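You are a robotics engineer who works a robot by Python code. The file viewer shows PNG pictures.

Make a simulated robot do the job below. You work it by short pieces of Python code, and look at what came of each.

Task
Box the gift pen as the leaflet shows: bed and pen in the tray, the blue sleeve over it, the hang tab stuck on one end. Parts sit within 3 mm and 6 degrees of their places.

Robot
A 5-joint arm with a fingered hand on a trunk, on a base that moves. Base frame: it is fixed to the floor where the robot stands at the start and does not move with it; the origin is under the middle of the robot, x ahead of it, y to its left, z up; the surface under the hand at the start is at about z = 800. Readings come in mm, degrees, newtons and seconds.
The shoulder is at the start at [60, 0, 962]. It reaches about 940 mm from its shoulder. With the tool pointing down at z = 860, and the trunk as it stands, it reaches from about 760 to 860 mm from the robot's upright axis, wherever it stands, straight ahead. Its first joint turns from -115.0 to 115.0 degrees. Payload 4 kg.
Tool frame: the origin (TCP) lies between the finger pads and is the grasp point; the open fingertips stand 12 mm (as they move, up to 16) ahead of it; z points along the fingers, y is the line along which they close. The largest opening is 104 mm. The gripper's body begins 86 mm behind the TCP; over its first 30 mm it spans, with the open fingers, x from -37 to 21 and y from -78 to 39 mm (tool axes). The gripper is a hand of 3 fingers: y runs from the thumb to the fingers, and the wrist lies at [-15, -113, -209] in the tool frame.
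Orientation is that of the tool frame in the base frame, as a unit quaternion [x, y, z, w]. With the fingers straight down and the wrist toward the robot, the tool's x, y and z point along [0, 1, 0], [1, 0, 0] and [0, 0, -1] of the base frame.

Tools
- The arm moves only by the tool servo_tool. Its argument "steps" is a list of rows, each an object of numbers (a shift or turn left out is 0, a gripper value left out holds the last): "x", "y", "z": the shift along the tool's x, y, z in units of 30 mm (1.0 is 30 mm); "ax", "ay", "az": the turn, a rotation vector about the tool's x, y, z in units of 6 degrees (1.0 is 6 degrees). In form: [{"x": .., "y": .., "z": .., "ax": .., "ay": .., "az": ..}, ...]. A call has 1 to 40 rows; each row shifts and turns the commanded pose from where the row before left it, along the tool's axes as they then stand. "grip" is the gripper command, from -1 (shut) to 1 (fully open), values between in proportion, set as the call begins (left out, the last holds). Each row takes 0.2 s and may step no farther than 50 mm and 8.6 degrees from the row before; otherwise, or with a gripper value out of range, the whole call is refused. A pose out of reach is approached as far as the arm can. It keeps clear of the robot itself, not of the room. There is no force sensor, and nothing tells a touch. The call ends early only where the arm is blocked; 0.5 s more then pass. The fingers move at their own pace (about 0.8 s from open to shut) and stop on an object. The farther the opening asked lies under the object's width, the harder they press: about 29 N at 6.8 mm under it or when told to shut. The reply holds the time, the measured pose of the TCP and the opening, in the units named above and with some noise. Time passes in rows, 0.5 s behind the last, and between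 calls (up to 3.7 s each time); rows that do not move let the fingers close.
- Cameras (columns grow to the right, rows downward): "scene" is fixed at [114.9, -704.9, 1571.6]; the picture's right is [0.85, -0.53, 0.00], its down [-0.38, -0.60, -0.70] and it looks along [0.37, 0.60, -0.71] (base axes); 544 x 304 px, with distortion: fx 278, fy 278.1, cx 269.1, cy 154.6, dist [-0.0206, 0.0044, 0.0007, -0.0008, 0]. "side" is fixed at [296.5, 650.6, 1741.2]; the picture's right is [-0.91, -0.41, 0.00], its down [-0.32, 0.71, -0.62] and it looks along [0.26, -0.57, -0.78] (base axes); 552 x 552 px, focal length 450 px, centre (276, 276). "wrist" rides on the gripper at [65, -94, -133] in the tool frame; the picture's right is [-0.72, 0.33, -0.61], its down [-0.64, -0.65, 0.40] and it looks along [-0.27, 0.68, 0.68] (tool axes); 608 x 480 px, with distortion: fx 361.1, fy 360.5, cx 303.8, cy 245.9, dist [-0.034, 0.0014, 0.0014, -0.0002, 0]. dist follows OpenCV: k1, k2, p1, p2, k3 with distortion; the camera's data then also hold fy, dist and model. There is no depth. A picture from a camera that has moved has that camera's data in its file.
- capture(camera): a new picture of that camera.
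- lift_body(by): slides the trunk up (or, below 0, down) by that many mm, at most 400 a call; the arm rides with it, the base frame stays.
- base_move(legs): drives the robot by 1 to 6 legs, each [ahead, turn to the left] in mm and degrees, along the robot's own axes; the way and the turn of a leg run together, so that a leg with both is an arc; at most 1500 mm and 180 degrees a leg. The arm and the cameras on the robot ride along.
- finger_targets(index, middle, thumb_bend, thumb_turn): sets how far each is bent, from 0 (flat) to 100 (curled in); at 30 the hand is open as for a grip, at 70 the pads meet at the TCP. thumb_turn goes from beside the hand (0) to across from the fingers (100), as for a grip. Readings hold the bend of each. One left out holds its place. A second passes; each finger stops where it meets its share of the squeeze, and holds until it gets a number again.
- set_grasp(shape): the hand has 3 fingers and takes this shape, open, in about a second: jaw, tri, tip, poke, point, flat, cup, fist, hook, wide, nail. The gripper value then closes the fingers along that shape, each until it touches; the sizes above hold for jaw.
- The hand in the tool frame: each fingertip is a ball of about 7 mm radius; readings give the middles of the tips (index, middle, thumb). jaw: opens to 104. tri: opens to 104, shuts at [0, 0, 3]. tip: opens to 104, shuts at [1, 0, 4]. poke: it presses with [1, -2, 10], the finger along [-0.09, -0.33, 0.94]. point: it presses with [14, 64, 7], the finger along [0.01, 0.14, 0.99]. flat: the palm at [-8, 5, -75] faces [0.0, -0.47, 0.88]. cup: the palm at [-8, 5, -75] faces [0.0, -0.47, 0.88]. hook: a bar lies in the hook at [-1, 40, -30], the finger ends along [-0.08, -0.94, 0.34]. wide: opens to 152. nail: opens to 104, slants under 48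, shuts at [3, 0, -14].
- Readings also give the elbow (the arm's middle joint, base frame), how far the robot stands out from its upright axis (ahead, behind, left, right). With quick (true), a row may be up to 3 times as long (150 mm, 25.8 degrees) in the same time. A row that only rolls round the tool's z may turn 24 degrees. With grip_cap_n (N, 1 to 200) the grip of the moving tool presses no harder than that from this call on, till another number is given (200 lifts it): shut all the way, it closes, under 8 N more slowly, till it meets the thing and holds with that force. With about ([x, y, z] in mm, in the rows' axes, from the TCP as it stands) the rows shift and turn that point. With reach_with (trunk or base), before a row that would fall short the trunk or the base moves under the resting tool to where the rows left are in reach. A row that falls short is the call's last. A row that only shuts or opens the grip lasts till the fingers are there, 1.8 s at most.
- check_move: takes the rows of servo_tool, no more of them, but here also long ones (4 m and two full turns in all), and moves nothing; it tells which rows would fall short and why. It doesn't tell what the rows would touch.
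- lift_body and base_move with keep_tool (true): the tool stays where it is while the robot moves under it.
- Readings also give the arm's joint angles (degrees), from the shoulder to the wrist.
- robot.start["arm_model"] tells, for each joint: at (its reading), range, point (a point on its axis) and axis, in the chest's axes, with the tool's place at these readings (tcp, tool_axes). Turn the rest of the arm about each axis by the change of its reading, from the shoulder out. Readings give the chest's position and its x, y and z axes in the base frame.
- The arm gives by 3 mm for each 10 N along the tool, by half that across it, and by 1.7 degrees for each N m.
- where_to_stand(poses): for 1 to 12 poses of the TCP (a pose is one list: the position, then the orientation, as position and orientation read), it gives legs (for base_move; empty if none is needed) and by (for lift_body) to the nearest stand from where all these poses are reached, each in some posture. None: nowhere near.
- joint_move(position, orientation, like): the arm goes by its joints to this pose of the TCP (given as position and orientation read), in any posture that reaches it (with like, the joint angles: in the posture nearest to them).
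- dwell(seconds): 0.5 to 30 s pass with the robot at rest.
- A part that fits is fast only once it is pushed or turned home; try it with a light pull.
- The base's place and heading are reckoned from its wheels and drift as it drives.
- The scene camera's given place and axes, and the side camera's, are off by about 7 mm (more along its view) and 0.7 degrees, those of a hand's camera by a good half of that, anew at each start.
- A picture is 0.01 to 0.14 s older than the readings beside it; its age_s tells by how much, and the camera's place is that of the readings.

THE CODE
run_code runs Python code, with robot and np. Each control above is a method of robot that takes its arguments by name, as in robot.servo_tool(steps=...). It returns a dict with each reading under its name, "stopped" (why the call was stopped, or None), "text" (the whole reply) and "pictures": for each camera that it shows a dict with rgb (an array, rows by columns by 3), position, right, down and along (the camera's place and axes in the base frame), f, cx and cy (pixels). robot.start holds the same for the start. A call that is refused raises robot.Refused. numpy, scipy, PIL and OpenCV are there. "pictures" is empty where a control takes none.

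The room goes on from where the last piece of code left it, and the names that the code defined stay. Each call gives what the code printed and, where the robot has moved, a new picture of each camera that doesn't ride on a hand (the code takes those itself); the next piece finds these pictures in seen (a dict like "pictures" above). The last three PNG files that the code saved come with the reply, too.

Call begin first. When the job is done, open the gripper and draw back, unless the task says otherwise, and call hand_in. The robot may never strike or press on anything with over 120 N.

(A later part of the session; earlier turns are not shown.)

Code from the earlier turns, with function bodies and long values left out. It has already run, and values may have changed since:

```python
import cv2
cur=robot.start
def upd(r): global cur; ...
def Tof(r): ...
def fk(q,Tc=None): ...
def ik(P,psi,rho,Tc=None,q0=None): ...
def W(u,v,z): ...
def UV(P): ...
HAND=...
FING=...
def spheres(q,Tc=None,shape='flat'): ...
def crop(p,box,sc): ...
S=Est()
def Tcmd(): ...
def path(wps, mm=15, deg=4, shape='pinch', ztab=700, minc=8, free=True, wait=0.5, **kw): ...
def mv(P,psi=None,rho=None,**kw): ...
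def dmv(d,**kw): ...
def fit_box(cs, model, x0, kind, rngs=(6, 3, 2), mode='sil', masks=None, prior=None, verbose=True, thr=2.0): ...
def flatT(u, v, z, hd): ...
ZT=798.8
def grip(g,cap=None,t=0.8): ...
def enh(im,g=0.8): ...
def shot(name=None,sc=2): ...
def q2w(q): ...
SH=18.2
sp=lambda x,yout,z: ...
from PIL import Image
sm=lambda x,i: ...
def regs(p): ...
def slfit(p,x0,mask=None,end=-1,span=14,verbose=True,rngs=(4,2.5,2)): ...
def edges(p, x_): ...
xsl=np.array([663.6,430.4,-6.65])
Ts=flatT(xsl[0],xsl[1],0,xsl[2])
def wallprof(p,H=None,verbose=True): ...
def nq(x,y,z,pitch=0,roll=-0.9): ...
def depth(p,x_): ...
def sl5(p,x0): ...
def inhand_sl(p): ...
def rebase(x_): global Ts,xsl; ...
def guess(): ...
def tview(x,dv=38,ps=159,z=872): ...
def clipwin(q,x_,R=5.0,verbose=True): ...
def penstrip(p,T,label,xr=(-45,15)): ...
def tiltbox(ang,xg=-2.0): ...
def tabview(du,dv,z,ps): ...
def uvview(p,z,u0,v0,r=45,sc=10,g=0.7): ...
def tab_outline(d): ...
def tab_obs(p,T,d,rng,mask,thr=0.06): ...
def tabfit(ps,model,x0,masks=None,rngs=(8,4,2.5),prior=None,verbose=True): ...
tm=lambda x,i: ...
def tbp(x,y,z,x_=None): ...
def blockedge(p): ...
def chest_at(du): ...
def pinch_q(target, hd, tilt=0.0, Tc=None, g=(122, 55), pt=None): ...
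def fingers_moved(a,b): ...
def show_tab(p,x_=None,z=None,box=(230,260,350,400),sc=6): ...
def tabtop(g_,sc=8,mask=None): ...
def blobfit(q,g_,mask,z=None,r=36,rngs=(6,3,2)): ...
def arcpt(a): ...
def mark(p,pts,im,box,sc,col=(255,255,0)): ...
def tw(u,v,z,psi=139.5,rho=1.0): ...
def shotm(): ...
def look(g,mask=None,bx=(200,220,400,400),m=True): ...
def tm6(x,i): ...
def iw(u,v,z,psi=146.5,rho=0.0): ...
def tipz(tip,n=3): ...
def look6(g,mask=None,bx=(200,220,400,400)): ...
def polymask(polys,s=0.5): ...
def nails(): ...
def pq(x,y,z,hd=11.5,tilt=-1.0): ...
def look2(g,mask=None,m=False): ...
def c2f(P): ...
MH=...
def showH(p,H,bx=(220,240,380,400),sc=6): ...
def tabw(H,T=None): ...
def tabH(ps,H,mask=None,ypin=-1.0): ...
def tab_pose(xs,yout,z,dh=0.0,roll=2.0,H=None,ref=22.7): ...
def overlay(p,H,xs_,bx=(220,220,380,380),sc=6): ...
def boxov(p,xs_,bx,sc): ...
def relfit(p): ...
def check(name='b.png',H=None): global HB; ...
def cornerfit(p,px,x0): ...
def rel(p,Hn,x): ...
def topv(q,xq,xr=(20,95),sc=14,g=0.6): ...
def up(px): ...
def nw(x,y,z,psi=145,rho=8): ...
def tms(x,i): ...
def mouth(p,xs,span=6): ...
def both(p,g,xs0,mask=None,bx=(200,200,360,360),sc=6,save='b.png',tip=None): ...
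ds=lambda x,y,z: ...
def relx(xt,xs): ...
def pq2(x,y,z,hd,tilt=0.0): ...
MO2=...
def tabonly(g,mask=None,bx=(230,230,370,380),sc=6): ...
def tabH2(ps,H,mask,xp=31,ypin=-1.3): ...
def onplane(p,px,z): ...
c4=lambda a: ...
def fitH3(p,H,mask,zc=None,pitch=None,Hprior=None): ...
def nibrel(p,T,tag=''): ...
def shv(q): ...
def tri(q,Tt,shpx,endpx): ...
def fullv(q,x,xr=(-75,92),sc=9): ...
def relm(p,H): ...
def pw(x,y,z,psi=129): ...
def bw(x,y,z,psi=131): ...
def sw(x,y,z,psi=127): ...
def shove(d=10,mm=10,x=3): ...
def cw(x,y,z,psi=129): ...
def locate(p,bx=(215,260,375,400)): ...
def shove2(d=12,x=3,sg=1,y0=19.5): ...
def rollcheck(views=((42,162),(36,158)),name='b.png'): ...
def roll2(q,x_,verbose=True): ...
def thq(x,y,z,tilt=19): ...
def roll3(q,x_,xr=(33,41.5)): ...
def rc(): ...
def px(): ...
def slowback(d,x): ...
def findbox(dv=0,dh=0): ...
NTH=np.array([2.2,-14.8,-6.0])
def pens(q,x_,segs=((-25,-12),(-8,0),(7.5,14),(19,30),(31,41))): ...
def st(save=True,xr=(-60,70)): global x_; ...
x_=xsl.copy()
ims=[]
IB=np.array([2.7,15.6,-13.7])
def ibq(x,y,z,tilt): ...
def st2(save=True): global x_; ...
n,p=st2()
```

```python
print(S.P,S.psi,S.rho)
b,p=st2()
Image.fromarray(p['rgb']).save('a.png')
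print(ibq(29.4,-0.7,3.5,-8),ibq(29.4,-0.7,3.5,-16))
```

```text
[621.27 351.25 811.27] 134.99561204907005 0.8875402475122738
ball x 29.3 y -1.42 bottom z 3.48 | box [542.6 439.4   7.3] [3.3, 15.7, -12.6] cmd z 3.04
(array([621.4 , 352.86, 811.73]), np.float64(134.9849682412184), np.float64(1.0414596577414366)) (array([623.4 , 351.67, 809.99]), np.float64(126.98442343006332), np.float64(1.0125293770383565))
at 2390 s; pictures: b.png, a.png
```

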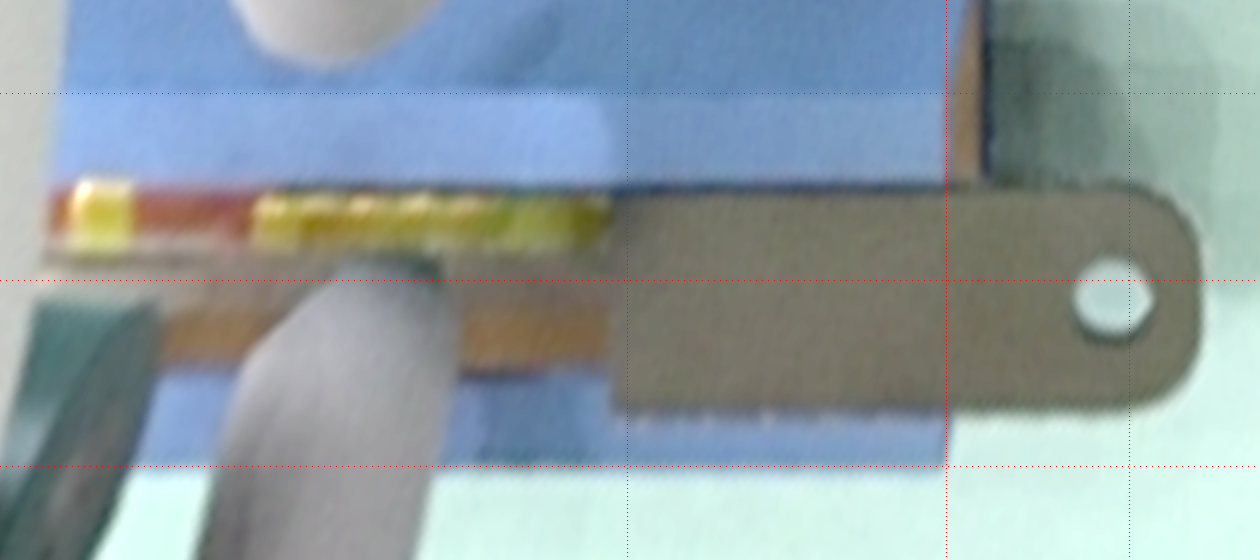

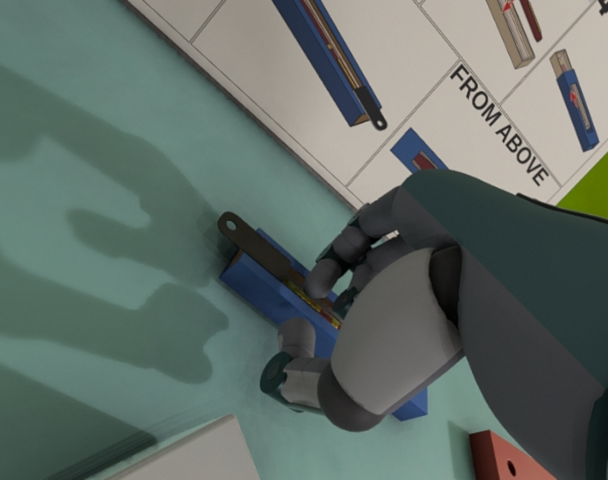

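```python
dmv(ds(0,0.6,-2.5),mm=1.3,shape='nail',free=False,minc=0);b,p=st2(False)
dmv(ds(0,np.clip(-0.7-b[1],-0.6,0.6),-1.8),mm=1.0,shape='nail',free=False,minc=0);b,p=st2(True)
Image.fromarray(enh(crop(p,330,290,70,6)) if False else p['rgb']).save('a.png')
```

```text
ball x 29.1 y -0.59 bottom z 0.67 | box [542.6 438.8   7.5] [3.3, 15.7, -12.6] cmd z 0.54
ball x 29.2 y -1.27 bottom z -0.17 | box [543.4 439.7   7.4] [3.3, 15.7, -12.6] cmd z -1.26
at 2393 s; pictures: scene, side, b.png, a.png
```

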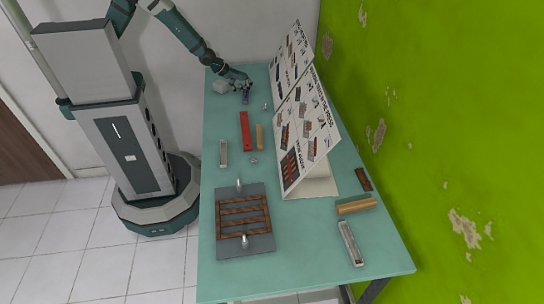

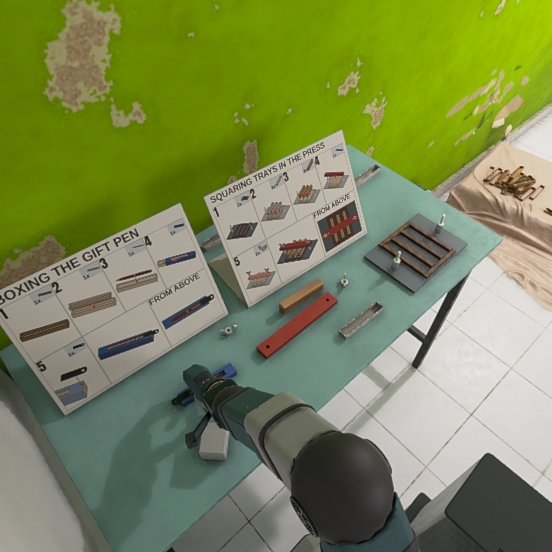

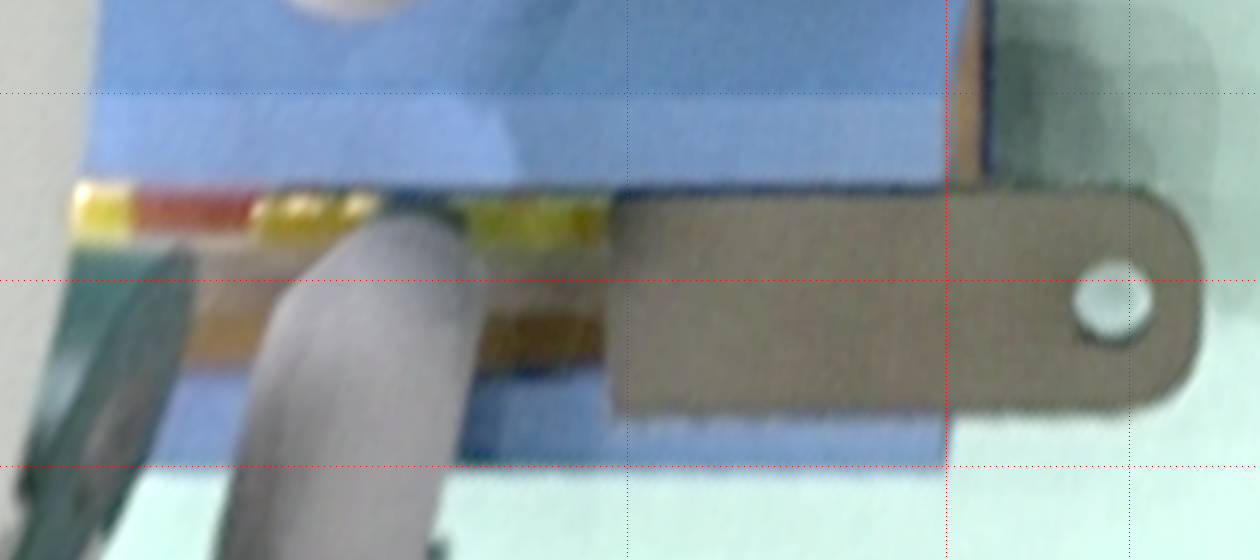

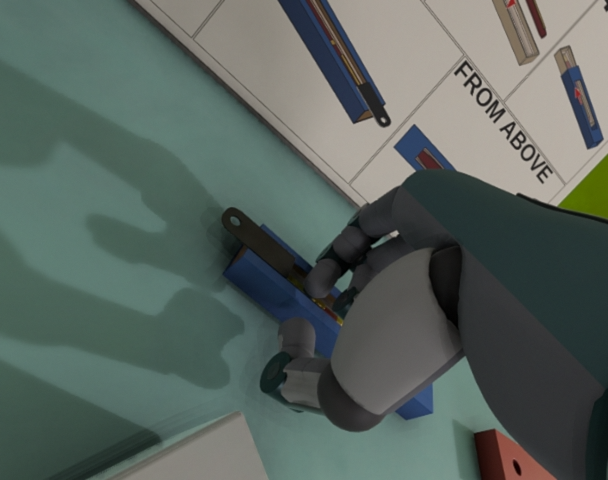

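```python
def zavg(n=6):
    zs=[]
    for i in range(n):
        upd(robot.dwell(seconds=0.5));zs.append((Tof(cur)@np.r_[IB,1])[:3]-(Tcmd()@np.r_[IB,1])[:3])
    zs=np.array(zs);print('meas-cmd',zs.mean(0).round(2),'sd',zs.std(0).round(2),cur['fingertips'],cur['bend']);return zs.mean(0)
zavg();b,p=st2(False)
dmv(ds(0,0,-1.2),mm=0.6,shape='nail',free=False,minc=0);zavg();b,p=st2(True)
Image.fromarray(p['rgb'][200:420,200:460]).resize((1040,880),Image.LANCZOS).save('a.png')
```

```text
meas-cmd [0.77 0.36 1.  ] sd [0.   0.   0.05] [[2.2, 15.8, -13.4], [-9.1, -4.0, -47.1], [2.8, -17.0, -15.5]] [73.0, 93.0, 50.0, 100.0]
ball x 29.2 y -1.85 bottom z -0.27 | box [543.3 440.2   7.6] [2.2, 15.8, -13.4] cmd z -1.26
meas-cmd [1.01 0.53 0.86] sd [0.07 0.07 0.09] [[2.9, 14.9, -13.4], [-9.1, -4.0, -47.1], [2.8, -17.0, -15.5]] [73.0, 93.0, 50.0, 100.0]
ball x 30.1 y -2.48 bottom z -1.39 | box [543.1 440.8   7.8] [2.9, 14.9, -13.4] cmd z -2.46
at 2400 s; pictures: scene, side, b.png, a.png
```

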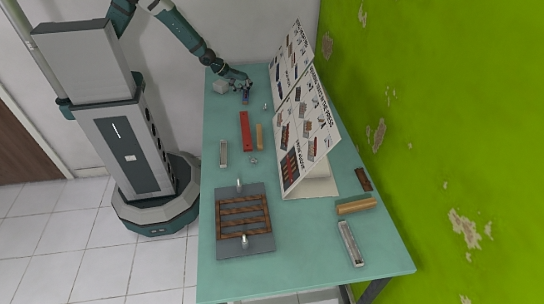

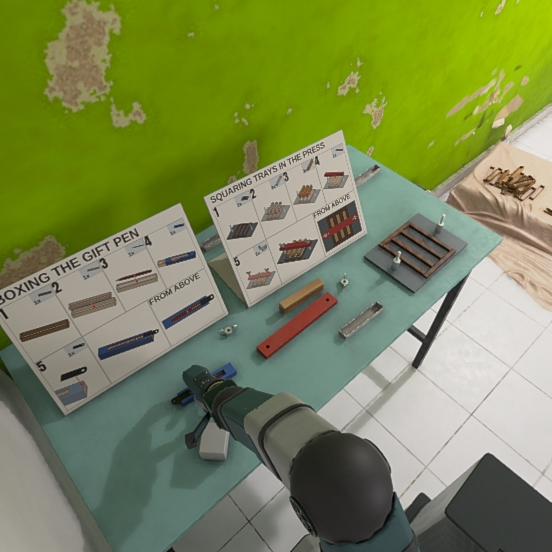

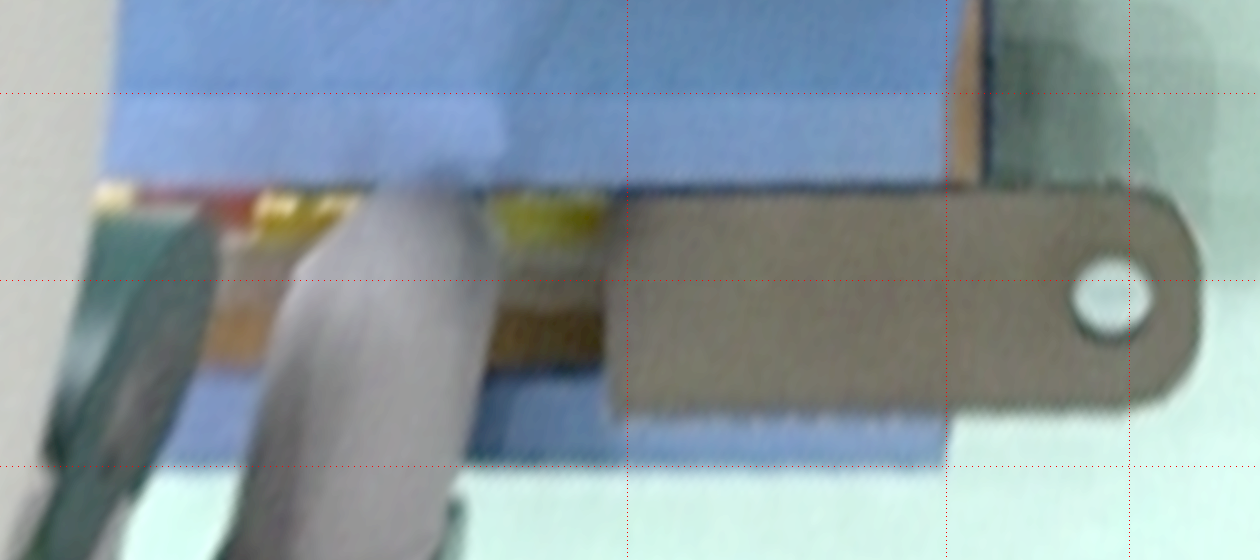

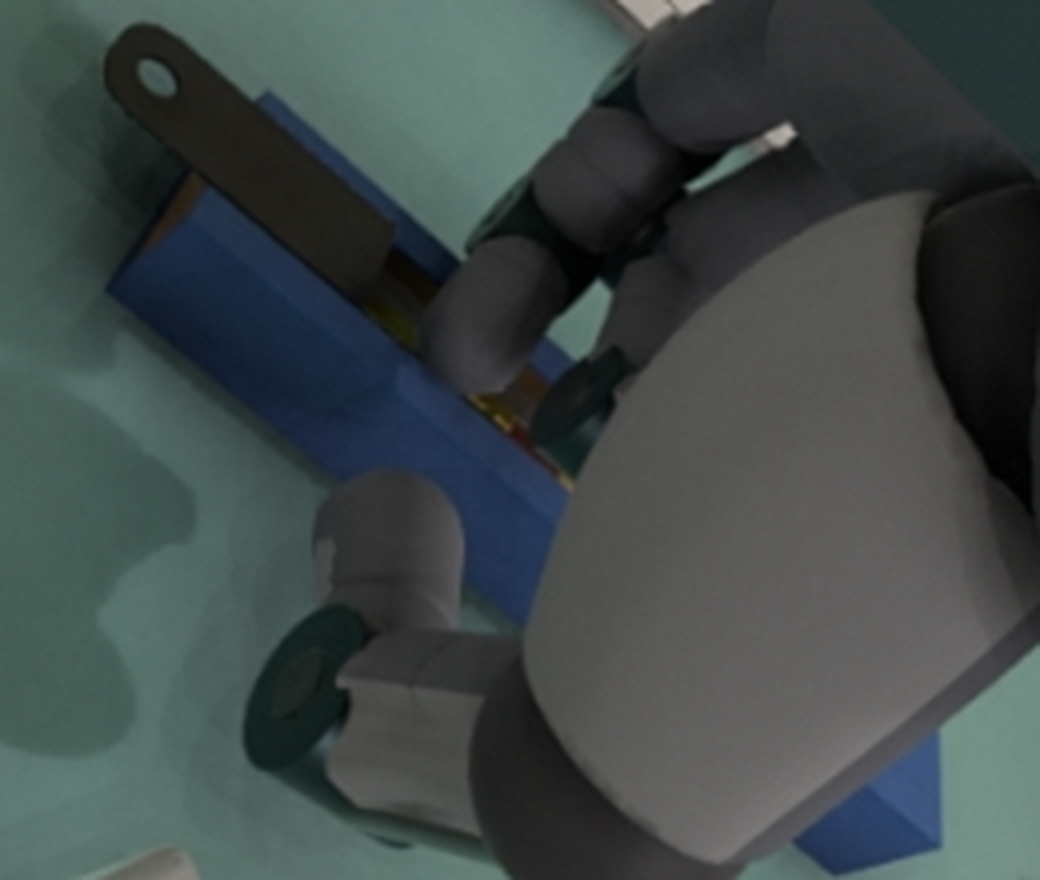

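```python
v=np.linalg.inv(Ts)@Tcmd()@np.r_[IB,1];bx,by,bz=v[0],-v[1],v[2]-ZT-SH-7;print(bx,by,bz)
print(ibq(bx,by,bz,-8),S.P,S.psi,S.rho)
for t in (-11,-14,-17):
    P,ps,ro=ibq(bx,by,bz,t)
    path([(P,ps,ro)],mm=1.0,deg=1.0,shape='nail',free=False,minc=0)
    print(t);zavg(2);b,p=st2(True)
Image.fromarray(p['rgb'][200:420,200:460]).resize((1040,880),Image.LANCZOS).save('a.png')
```

```text
27.98407132661655 0.5150391176979472 -2.4635779115187226
(array([621.69, 351.  , 805.77]), np.float64(134.9865473921564), np.float64(0.8753218756696778)) [621.69 351.   805.77] 134.99561204907005 0.8875402475122738
-11
meas-cmd [0.37 0.6  1.35] sd [0. 0. 0.] [[3.3, 15.8, -13.7], [-9.1, -4.0, -47.1], [2.8, -17.0, -15.5]] [73.0, 93.0, 50.0, 100.0]
ball x 30.0 y -2.79 bottom z -0.88 | box [542.9 440.8   7.7] [3.3, 15.8, -13.7] cmd z -2.46
-14
meas-cmd [ 0.39 -0.31  1.56] sd [0.05 0.   0.1 ] [[3.6, 14.7, -13.7], [-9.1, -4.0, -47.1], [2.8, -17.0, -15.5]] [73.0, 93.0, 50.0, 100.0]
ball x 30.1 y -2.59 bottom z -1.56 | box [542.4 440.8   7.8] [3.6, 14.7, -13.7] cmd z -2.46
-17
meas-cmd [-0.49 -0.19  2.07] sd [0.   0.   0.05] [[3.2, 14.6, -13.3], [-9.1, -4.0, -47.1], [2.8, -17.0, -15.5]] [73.0, 93.0, 50.0, 100.0]
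ball x 29.7 y -3.37 bottom z -0.82 | box [542.5 441.3   7.8] [3.2, 14.6, -13.3] cmd z -2.46
at 2408 s; pictures: scene, side, b.png, a.png
```

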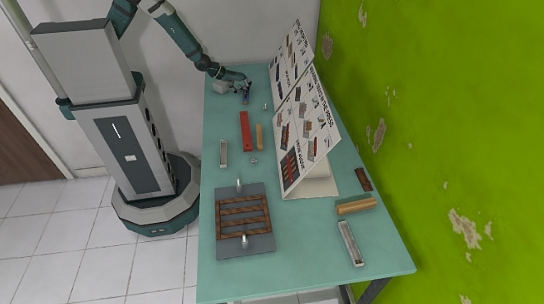

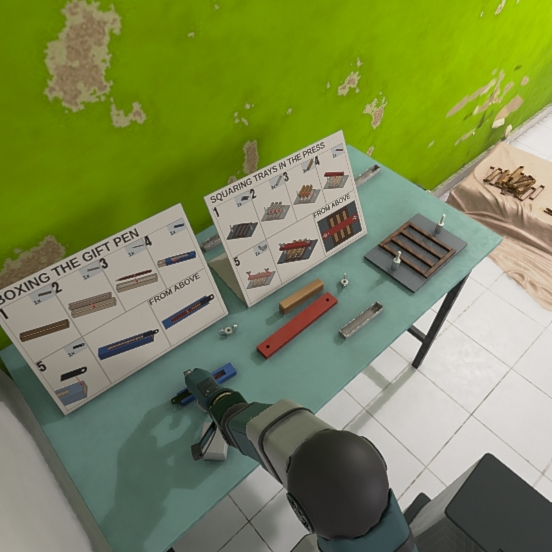

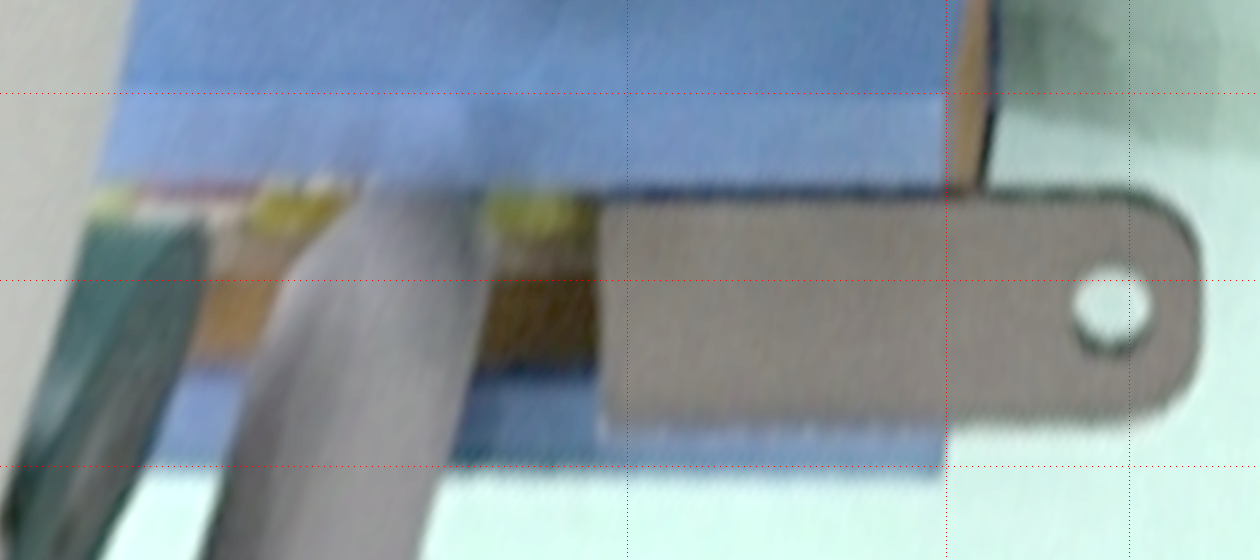

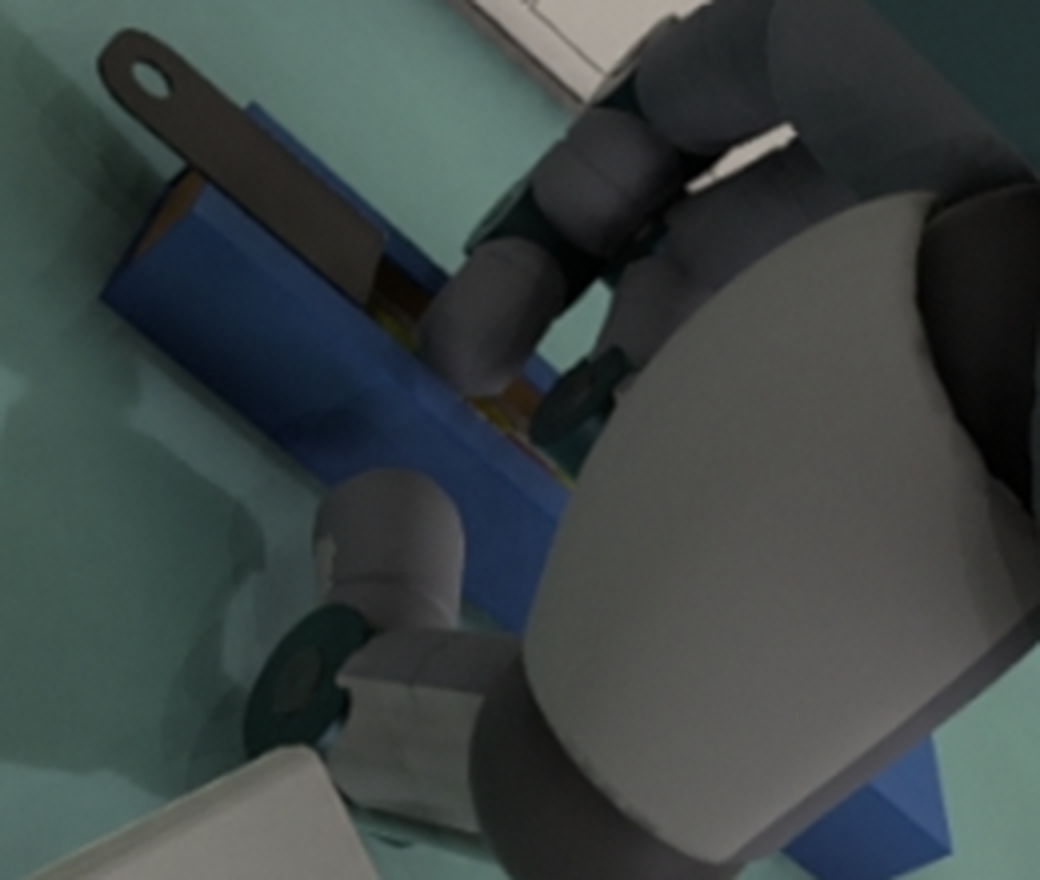

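```python
dmv([0,0,8],mm=1.5,shape='nail',free=False,minc=-5)
dmv([0,0,22],mm=6,shape='nail',minc=-5)
mv(S.P+[0,0,45],143,0,shape='nail',minc=0)
upd(robot.servo_tool(steps=[{}],grip_cap_n=200))
upd(robot.set_grasp(shape='flat'));upd(robot.set_grasp(shape='poke'))
print(cur['fingertips'],cur['bend'])
rebase(x_);rc()
```

```text
[[0.8, 12.6, 6.7], [-9.7, -2.9, -43.4], [35.9, 40.0, -31.3]] [60.0, 91.0, 0.0, 6.0]
   roll -12.9 ['-13.2 band x 3.6', '-12.6 band x 3.5'] pen y ['0.78', '1.1'] box [543.8 438.5   8.3]
at 2419 s; pictures: scene, side, b.png
```

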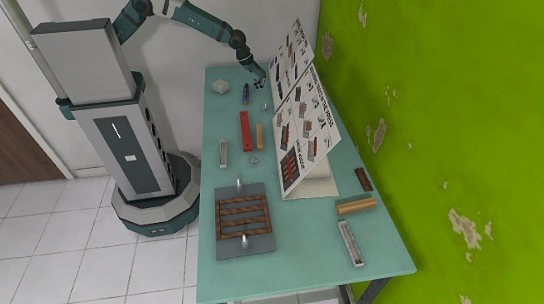

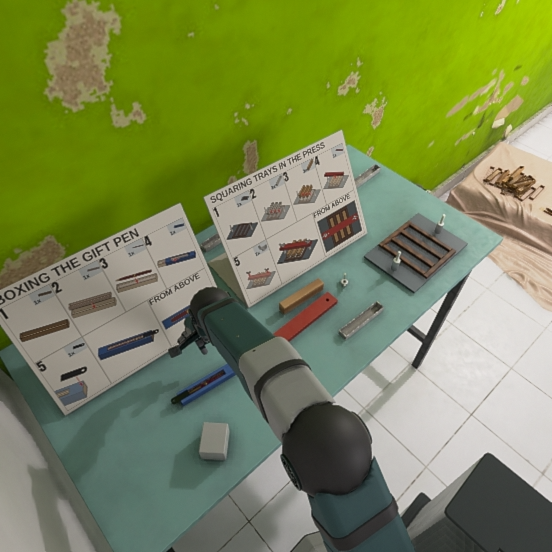

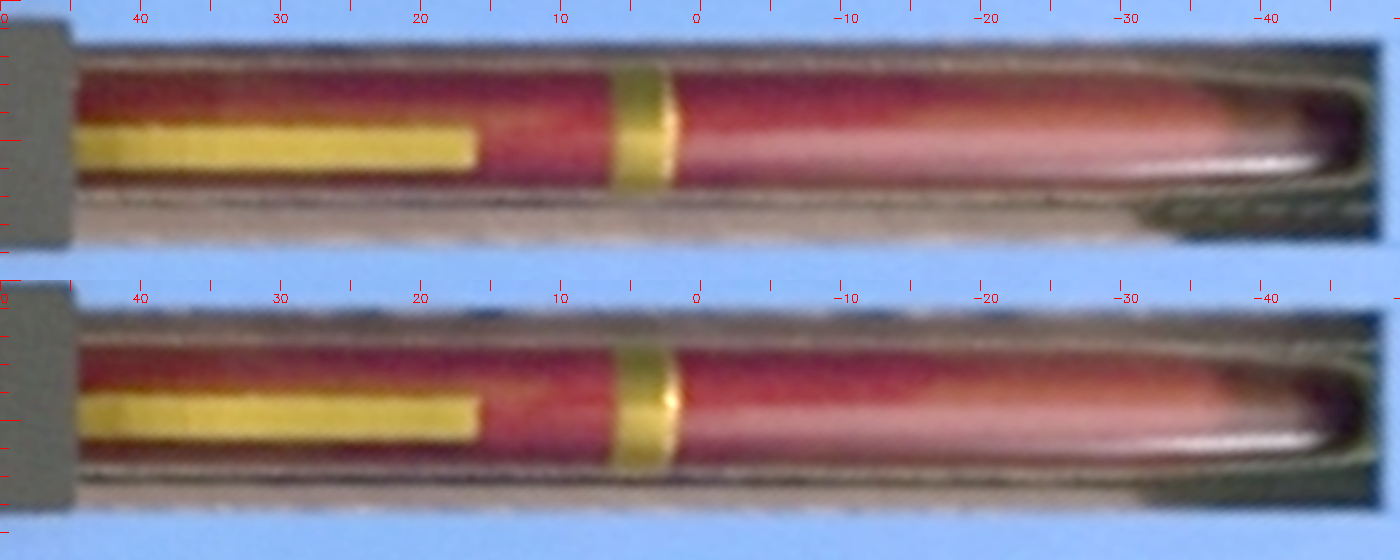

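```python
upd(robot.dwell(seconds=0.5));print(cur['text']);p=shot();Image.fromarray(p['rgb']).save('a.png');print(HAND,FING.keys(),FING['poke'])
```

```text
t: 2419.6
position: [640.5, 278.2, 861.0]
orientation: [0.88, 0.456, -0.061, -0.116]
finger_gap: 0.0
shape: poke
bend: [60.0, 93.0, 0.0, 8.0]
fingertips: [[-0.3, 12.6, 5.8], [-8.8, -3.6, -47.6], [36.0, 39.8, -29.5]]
joint angles: [103.3, 41.3, 0.0, 77.4, 0.0, 39.4, -0.2]
elbow: [316.7, 486.4, 1230.2]
trunk travel left (down, up): [-513.0, 477.0]
robot x, y, heading: [88.8, 578.8, 68.1]
stands out: [286.0, 286.0, 326.0, 688.0]
chest position: [91.0, 578.5, 1000.0]
chest axes: [[0.3751, 0.927, 0.0], [-0.927, 0.3751, 0.0001], [0.0001, -0.0001, 1.0]]
[((-15, -113, -209), 62), ((-15, -80, -165), 50), ((-10, -50, -130), 45), ((-5, -20, -100), 42), ((0, 10, -75), 35), ((65, -94, -133), 32), ((35, -85, -150), 20)] dict_keys(['flat', 'jaw', 'poke', 'pinch', 'nail', 'tip', 'pen']) [((0, 25, -55), 25), ((2, 10, -25), 14), ((2, 0, 3), 8), ((0, -20, -55), 30)]
at 2420 s; pictures: scene, side, a.png
```

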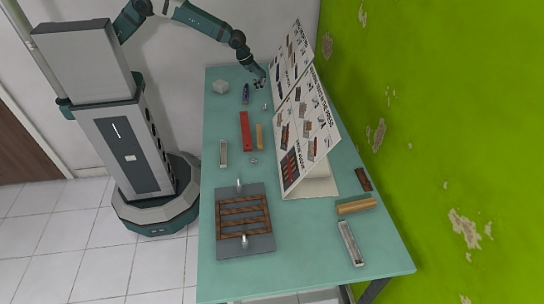

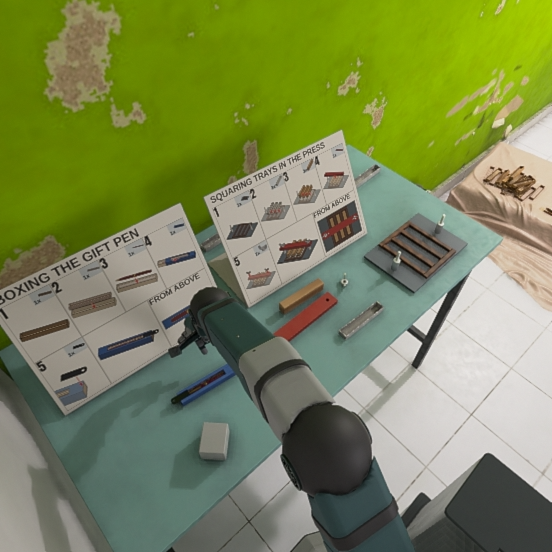

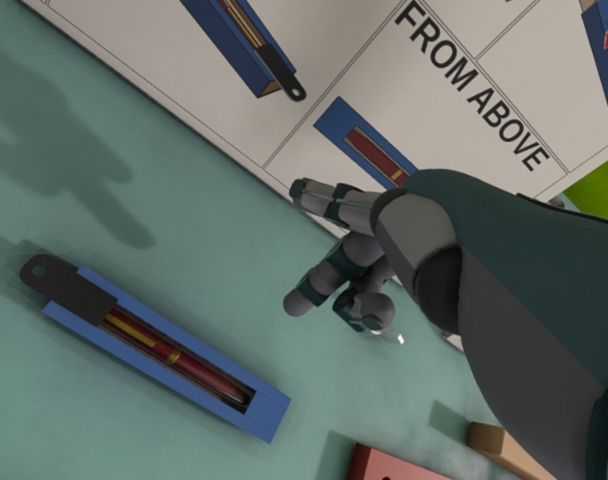

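```python
mv(S.P+[0,0,15],150,0,shape='poke')
upd(robot.set_grasp(shape='poke'));upd(robot.dwell(seconds=1));print(cur['fingertips'],cur['bend'])
p=shot();Image.fromarray(p['rgb']).save('a.png')
```

```text
[[-0.3, 12.6, 5.8], [-8.8, -3.6, -47.6], [35.0, 40.2, -30.2]] [60.0, 93.0, 0.0, 9.0]
at 2423 s; pictures: scene, side, a.png
```

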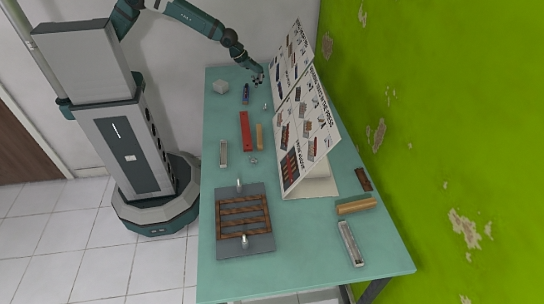

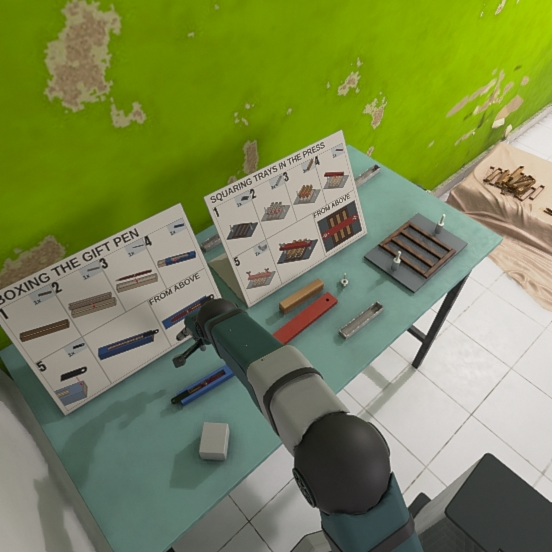

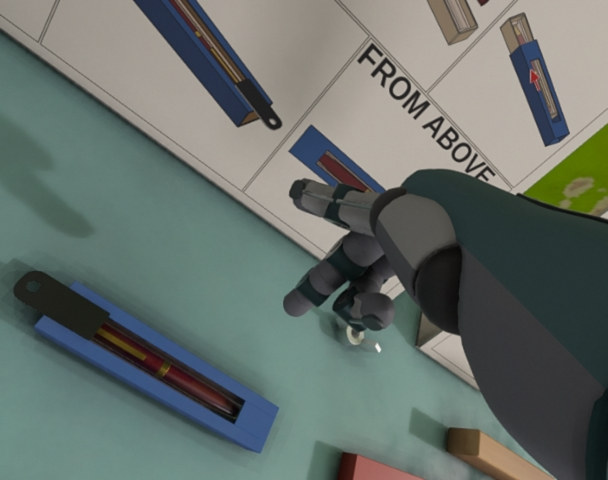

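```python
mv(W(545,420,900),143,0,shape='jaw')
upd(robot.set_grasp(shape='flat'));upd(robot.dwell(seconds=1.5));print(cur['fingertips'],cur['bend'])
upd(robot.set_grasp(shape='jaw'));upd(robot.dwell(seconds=1.5));print(cur['fingertips'],cur['bend'],cur['finger_gap'])
upd(robot.set_grasp(shape='poke'));upd(robot.dwell(seconds=1.5));print(cur['fingertips'],cur['bend'])
p=shot();Image.fromarray(p['rgb']).save('a.png')
```

```text
[[11.2, 96.3, -24.4], [-10.8, 105.6, -19.7], [41.2, 57.2, -47.5]] [0.0, 0.0, 70.0, 0.0]
[[5.6, 58.6, 2.9], [-10.5, 59.3, 3.8], [0.3, -58.3, 2.4]] [31.0, 30.0, 34.0, 97.0] 96.4
[[2.0, 0.3, 2.7], [-8.9, -1.9, -47.2], [6.5, -3.5, -41.0]] [71.0, 93.0, 100.0, 100.0]
at 2434 s; pictures: scene, side, a.png
```

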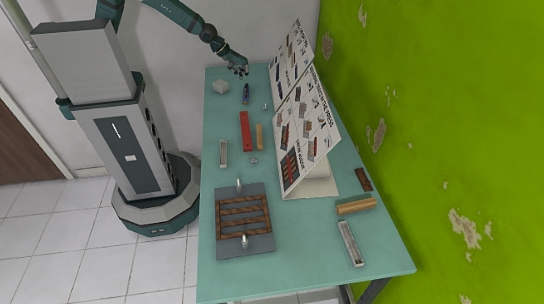

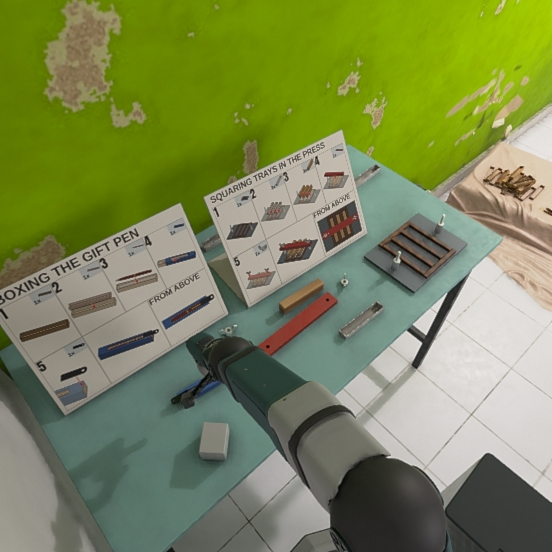

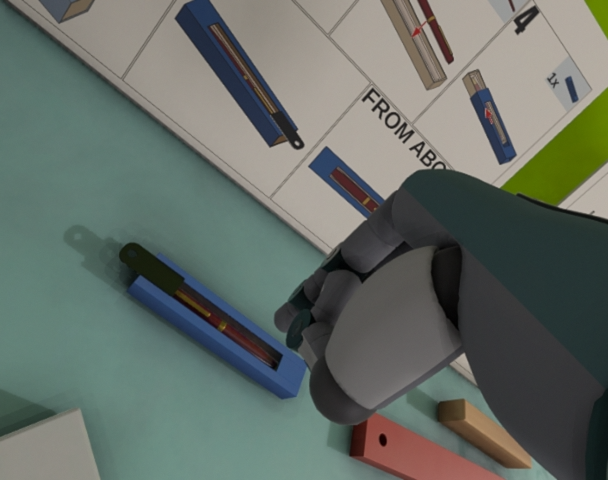

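```python
BLK=np.array([(646,319),(604,361),(571,326),(612,285)],np.float32)
def blkclear(wp):
    q,ok=ik(np.array(wp[0]),wp[1],wp[2],S.Tc,S.q);C,Rr=spheres(q,None,'poke');U=UV(C)
    d=[np.hypot(max(0,-cv2.pointPolygonTest(BLK,(float(u[0]),float(u[1])),True)),max(0,c[2]-845.5))-r for u,c,r in zip(U,C,Rr)]
    return round(min(d),1),int(np.argmin(d)),round(float((C[:,2]-Rr).min()-ZT),1)
for ps in (127,135,143):
    print(ps,[(x,y,blkclear(sw(x,y,10.5,ps))) for x,y in ((3,-26),(25,-45),(35,-45),(15,-45),(41,-45))])
print(xsl)
```

```text
127 [(3, -26, (np.float64(20.0), 10, 1.8)), (25, -45, (np.float64(-5.5), 10, 1.8)), (35, -45, (np.float64(-10.1), 10, 1.8)), (15, -45, (np.float64(-0.4), 10, 1.8)), (41, -45, (np.float64(-12.5), 10, 1.8))]
135 [(3, -26, (np.float64(26.9), 10, 1.8)), (25, -45, (np.float64(1.7), 10, 1.8)), (35, -45, (np.float64(-3.0), 10, 1.8)), (15, -45, (np.float64(6.7), 10, 1.8)), (41, -45, (np.float64(-5.5), 10, 1.8))]
143 [(3, -26, (np.float64(33.9), 10, 1.8)), (25, -45, (np.float64(8.6), 10, 1.8)), (35, -45, (np.float64(3.7), 10, 1.8)), (15, -45, (np.float64(13.7), 10, 1.8)), (41, -45, (np.float64(1.3), 10, 1.8))]
[543.82 438.51   8.28]
at 2434 s; pictures: none, as the robot has not moved
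```

```python
def slant(dx,dy,x=8,mm=2.0):
    sg=-np.sign(dy)
    path([sw(x,sg*27,60),sw(x,sg*26,10.5)],mm=8,shape='poke')
    path([sw(x,sg*20.3,10.5)],mm=1.5,shape='poke',free=False)
    path([sw(x+dx,sg*20.3+dy,10.5)],mm=mm,shape='poke',free=False)
    path([sw(x+dx,sg*25+dy,10.5),sw(x+dx,sg*26+dy,55)],mm=5,shape='poke')
    rebase(np.r_[UV(sp(dx,dy,0))[:2],xsl[2]])
mv(sw(12,-27,70)[0],127,0,shape='poke')
slant(-18,18,x=13)
findbox();rc()
```

```text
blob [534.9 455.1   8.1 135.2  27.8]
   roll -12.6 ['-12.6 band x 3.3', '-12.5 band x 3.2'] pen y ['0.93', '0.83'] box [535.3 455.5   8.1]
at 2451 s; pictures: scene, side, b.png
```

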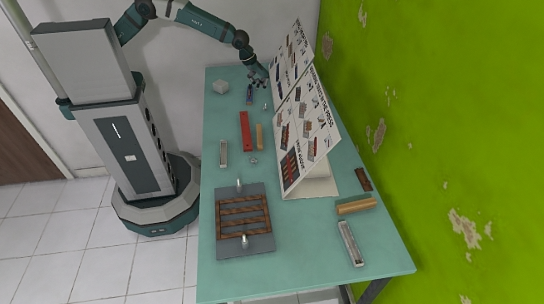

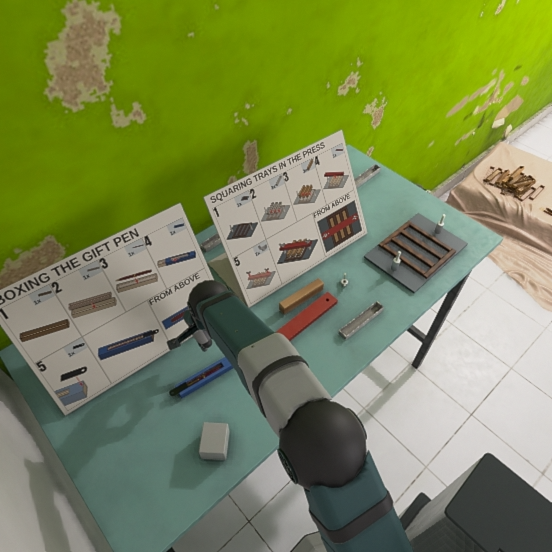

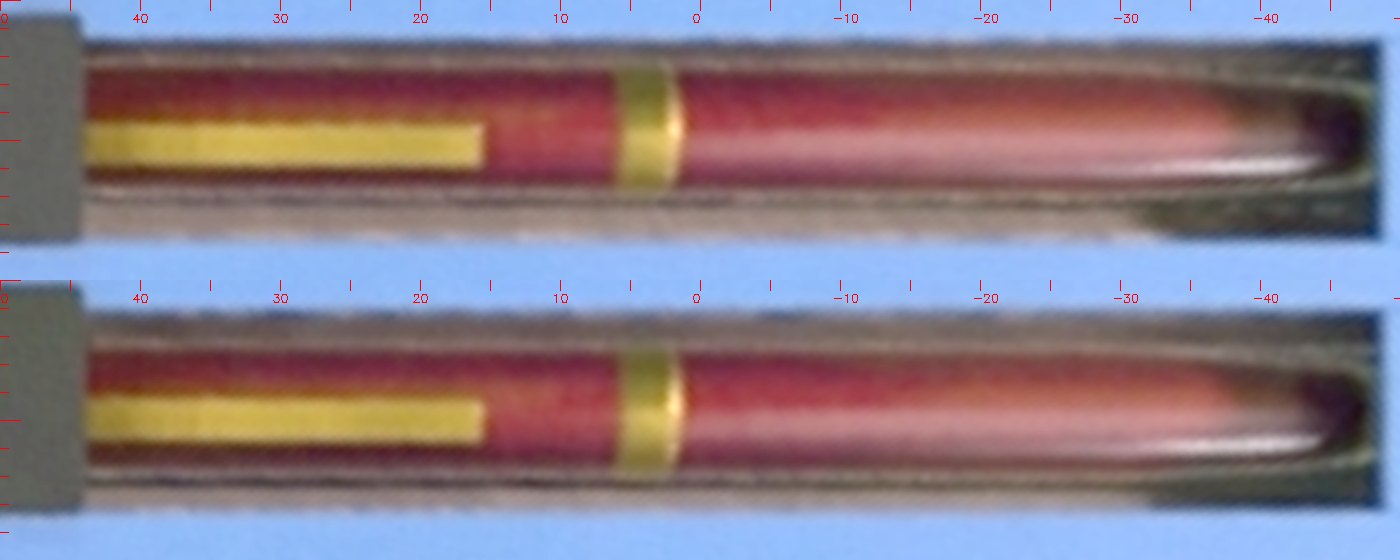

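```python
def otap(ang=45,x=6,run=44,rows=(24,44)):
    a=np.radians(ang);d=np.array([-np.sin(a),np.cos(a)]);c=np.array([x,-20.3]);s0=c-run*d
    pts=[s0+d*t for t in np.cumsum(rows)]
    print('clear',blkclear(sw(*s0,10.5)),'end',pts[-1].round(1))
    assert blkclear(sw(*s0,10.5))[0]>3
    path([sw(*s0,75)],mm=15,shape='poke');path([sw(*s0,10.5)],mm=8,shape='poke')
    path([sw(*p,10.5) for p in pts],mm=50,shape='poke',free=False,wait=1.0);pic=shot()
    e=pts[-1];path([sw(e[0],e[1]-5,10.5),sw(e[0],e[1]-6,60)],mm=5,shape='poke')
    rebase(np.r_[UV(sp(0.5*(e[0]-x),e[1]+20.3,0))[:2],xsl[2]]);return pic
pic=otap();Image.fromarray(pic['rgb']).save('a.png')
findbox(dv=-6);print(xsl)
```

```text
clear (np.float64(-0.6), 10, 1.8) end [-11.   -3.3]
Traceback (most recent call last):
  File "code368", line 10, in <module>
    pic=otap();Image.fromarray(pic['rgb']).save('a.png')
  File "code368", line 5, in otap
    assert blkclear(sw(*s0,10.5))[0]>3
           ^^^^^^^^^^^^^^^^^^^^^^^^^^^
AssertionError
at 2451 s; pictures: none, as the robot has not moved
```

```python
print(blkclear(sw(28.3,-48.6,10.5)))
pic=otap(45,0,40,(22,42));Image.fromarray(pic['rgb']).save('a.png')
findbox(dv=-8);print(xsl)
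```

```text
(np.float64(6.0), 10, 1.8)
clear (np.float64(6.1), 10, 1.8) end [-17.   -3.3]
blob [531.7 474.    5.1 135.2  27.7]
[531.66 473.98   5.08]
at 2464 s; pictures: scene, side, a.png
```

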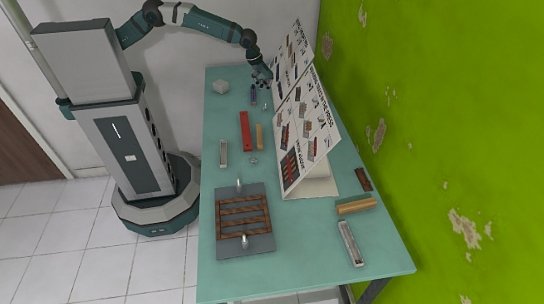

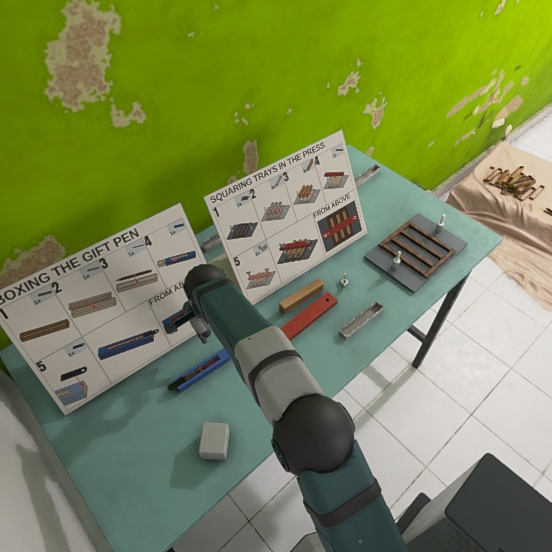

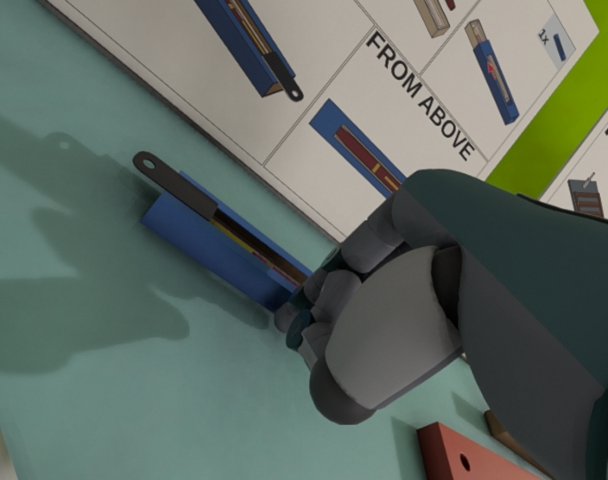

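```python
try: rc()
except Exception as e:
    print(e);print(rollcheck(views=((32,160),(28,157))))
```

```text
roll -12.0 ['-11.9 band x 3.9', '-12.0 band x 3.8'] pen y ['0.52', '0.52'] box [530.8 474.4   4.8]
at 2467 s; pictures: scene, side, b.png
```

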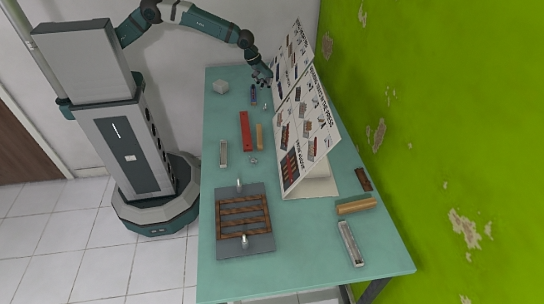

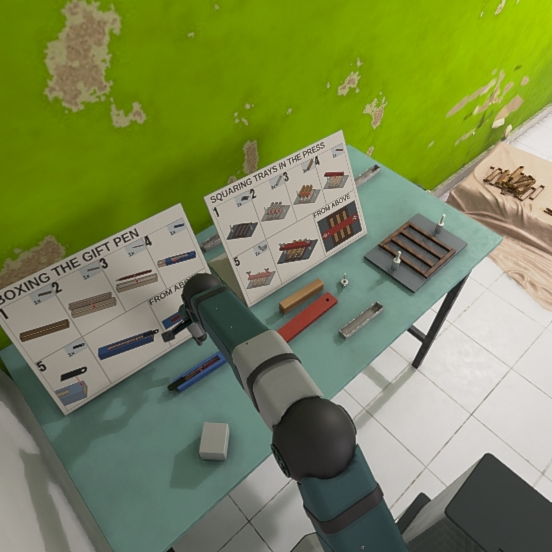

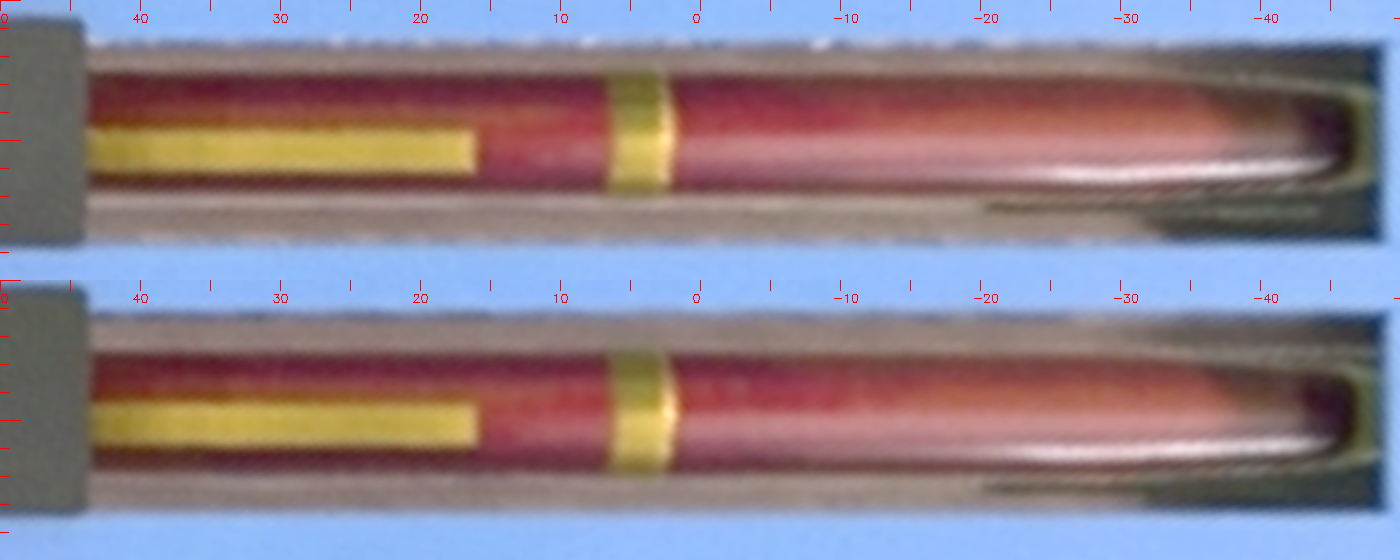

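```python
slowback(30,0);findbox();rc()
shove2(13,sg=-1);findbox();rc()
```

```text
blob [537.6 444.1  16.9 135.3  27.8]
   roll -12.5 ['-12.7 band x 4.0', '-12.4 band x 4.4'] pen y ['0.71', '0.4'] box [536.5 443.8  16.9]
blob [533.1 458.5  18.4 136.   28. ]
   roll -12.4 ['-12.7 band x 4.2', '-12.0 band x 4.1'] pen y ['0.43', '0.13'] box [532.3 458.2  18.2]
at 2500 s; pictures: scene, side, b.png
```

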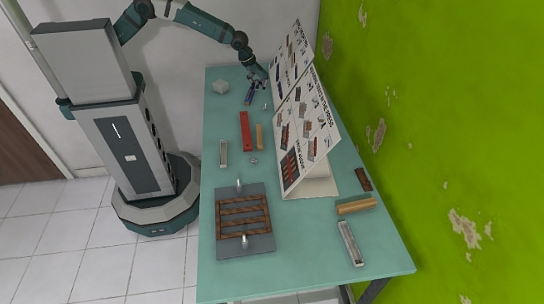

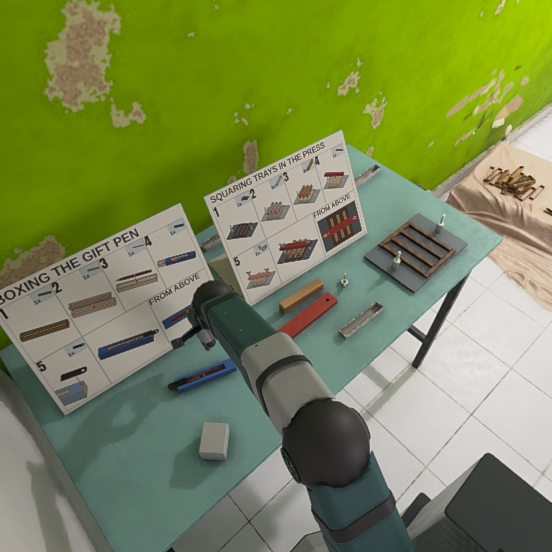

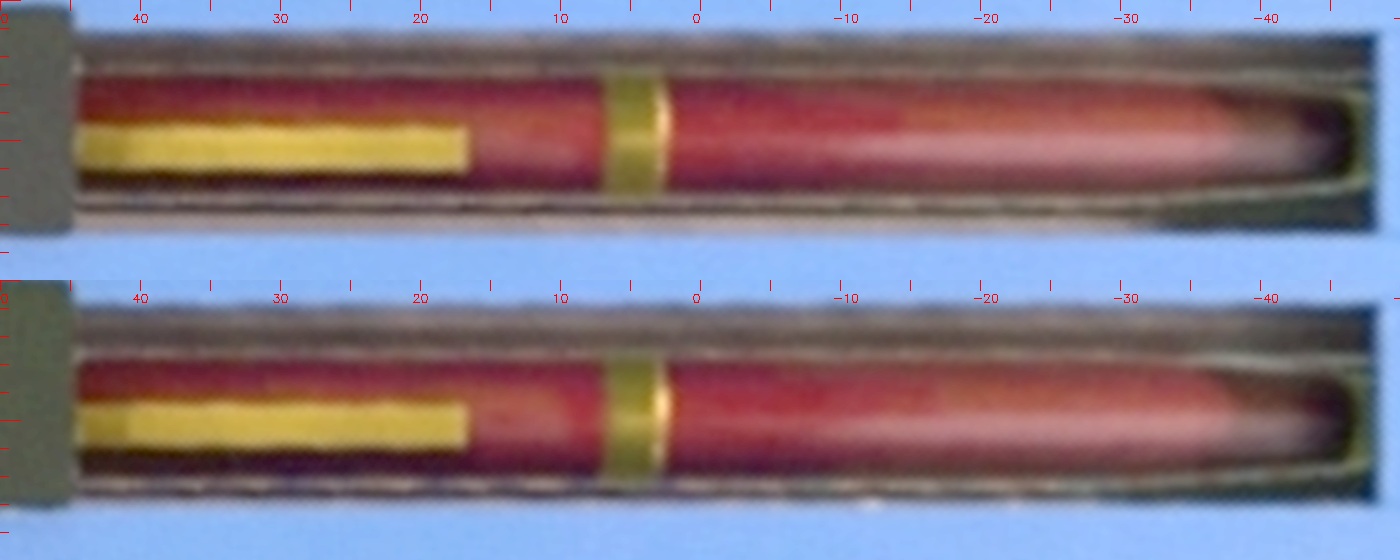

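```python
mv(W(560,330,960),143,0,shape='poke')
a=robot.start['pictures']['side']['rgb'];b=robot.capture(camera='side')['pictures']['side']['rgb']
c=lambda im:np.array(Image.fromarray(im[230:500,100:480]).resize((1140,810),Image.LANCZOS))
Image.fromarray(np.vstack([c(a),c(b)])).save('a.png')
```

```text
at 2503 s; pictures: scene, side, a.png
```

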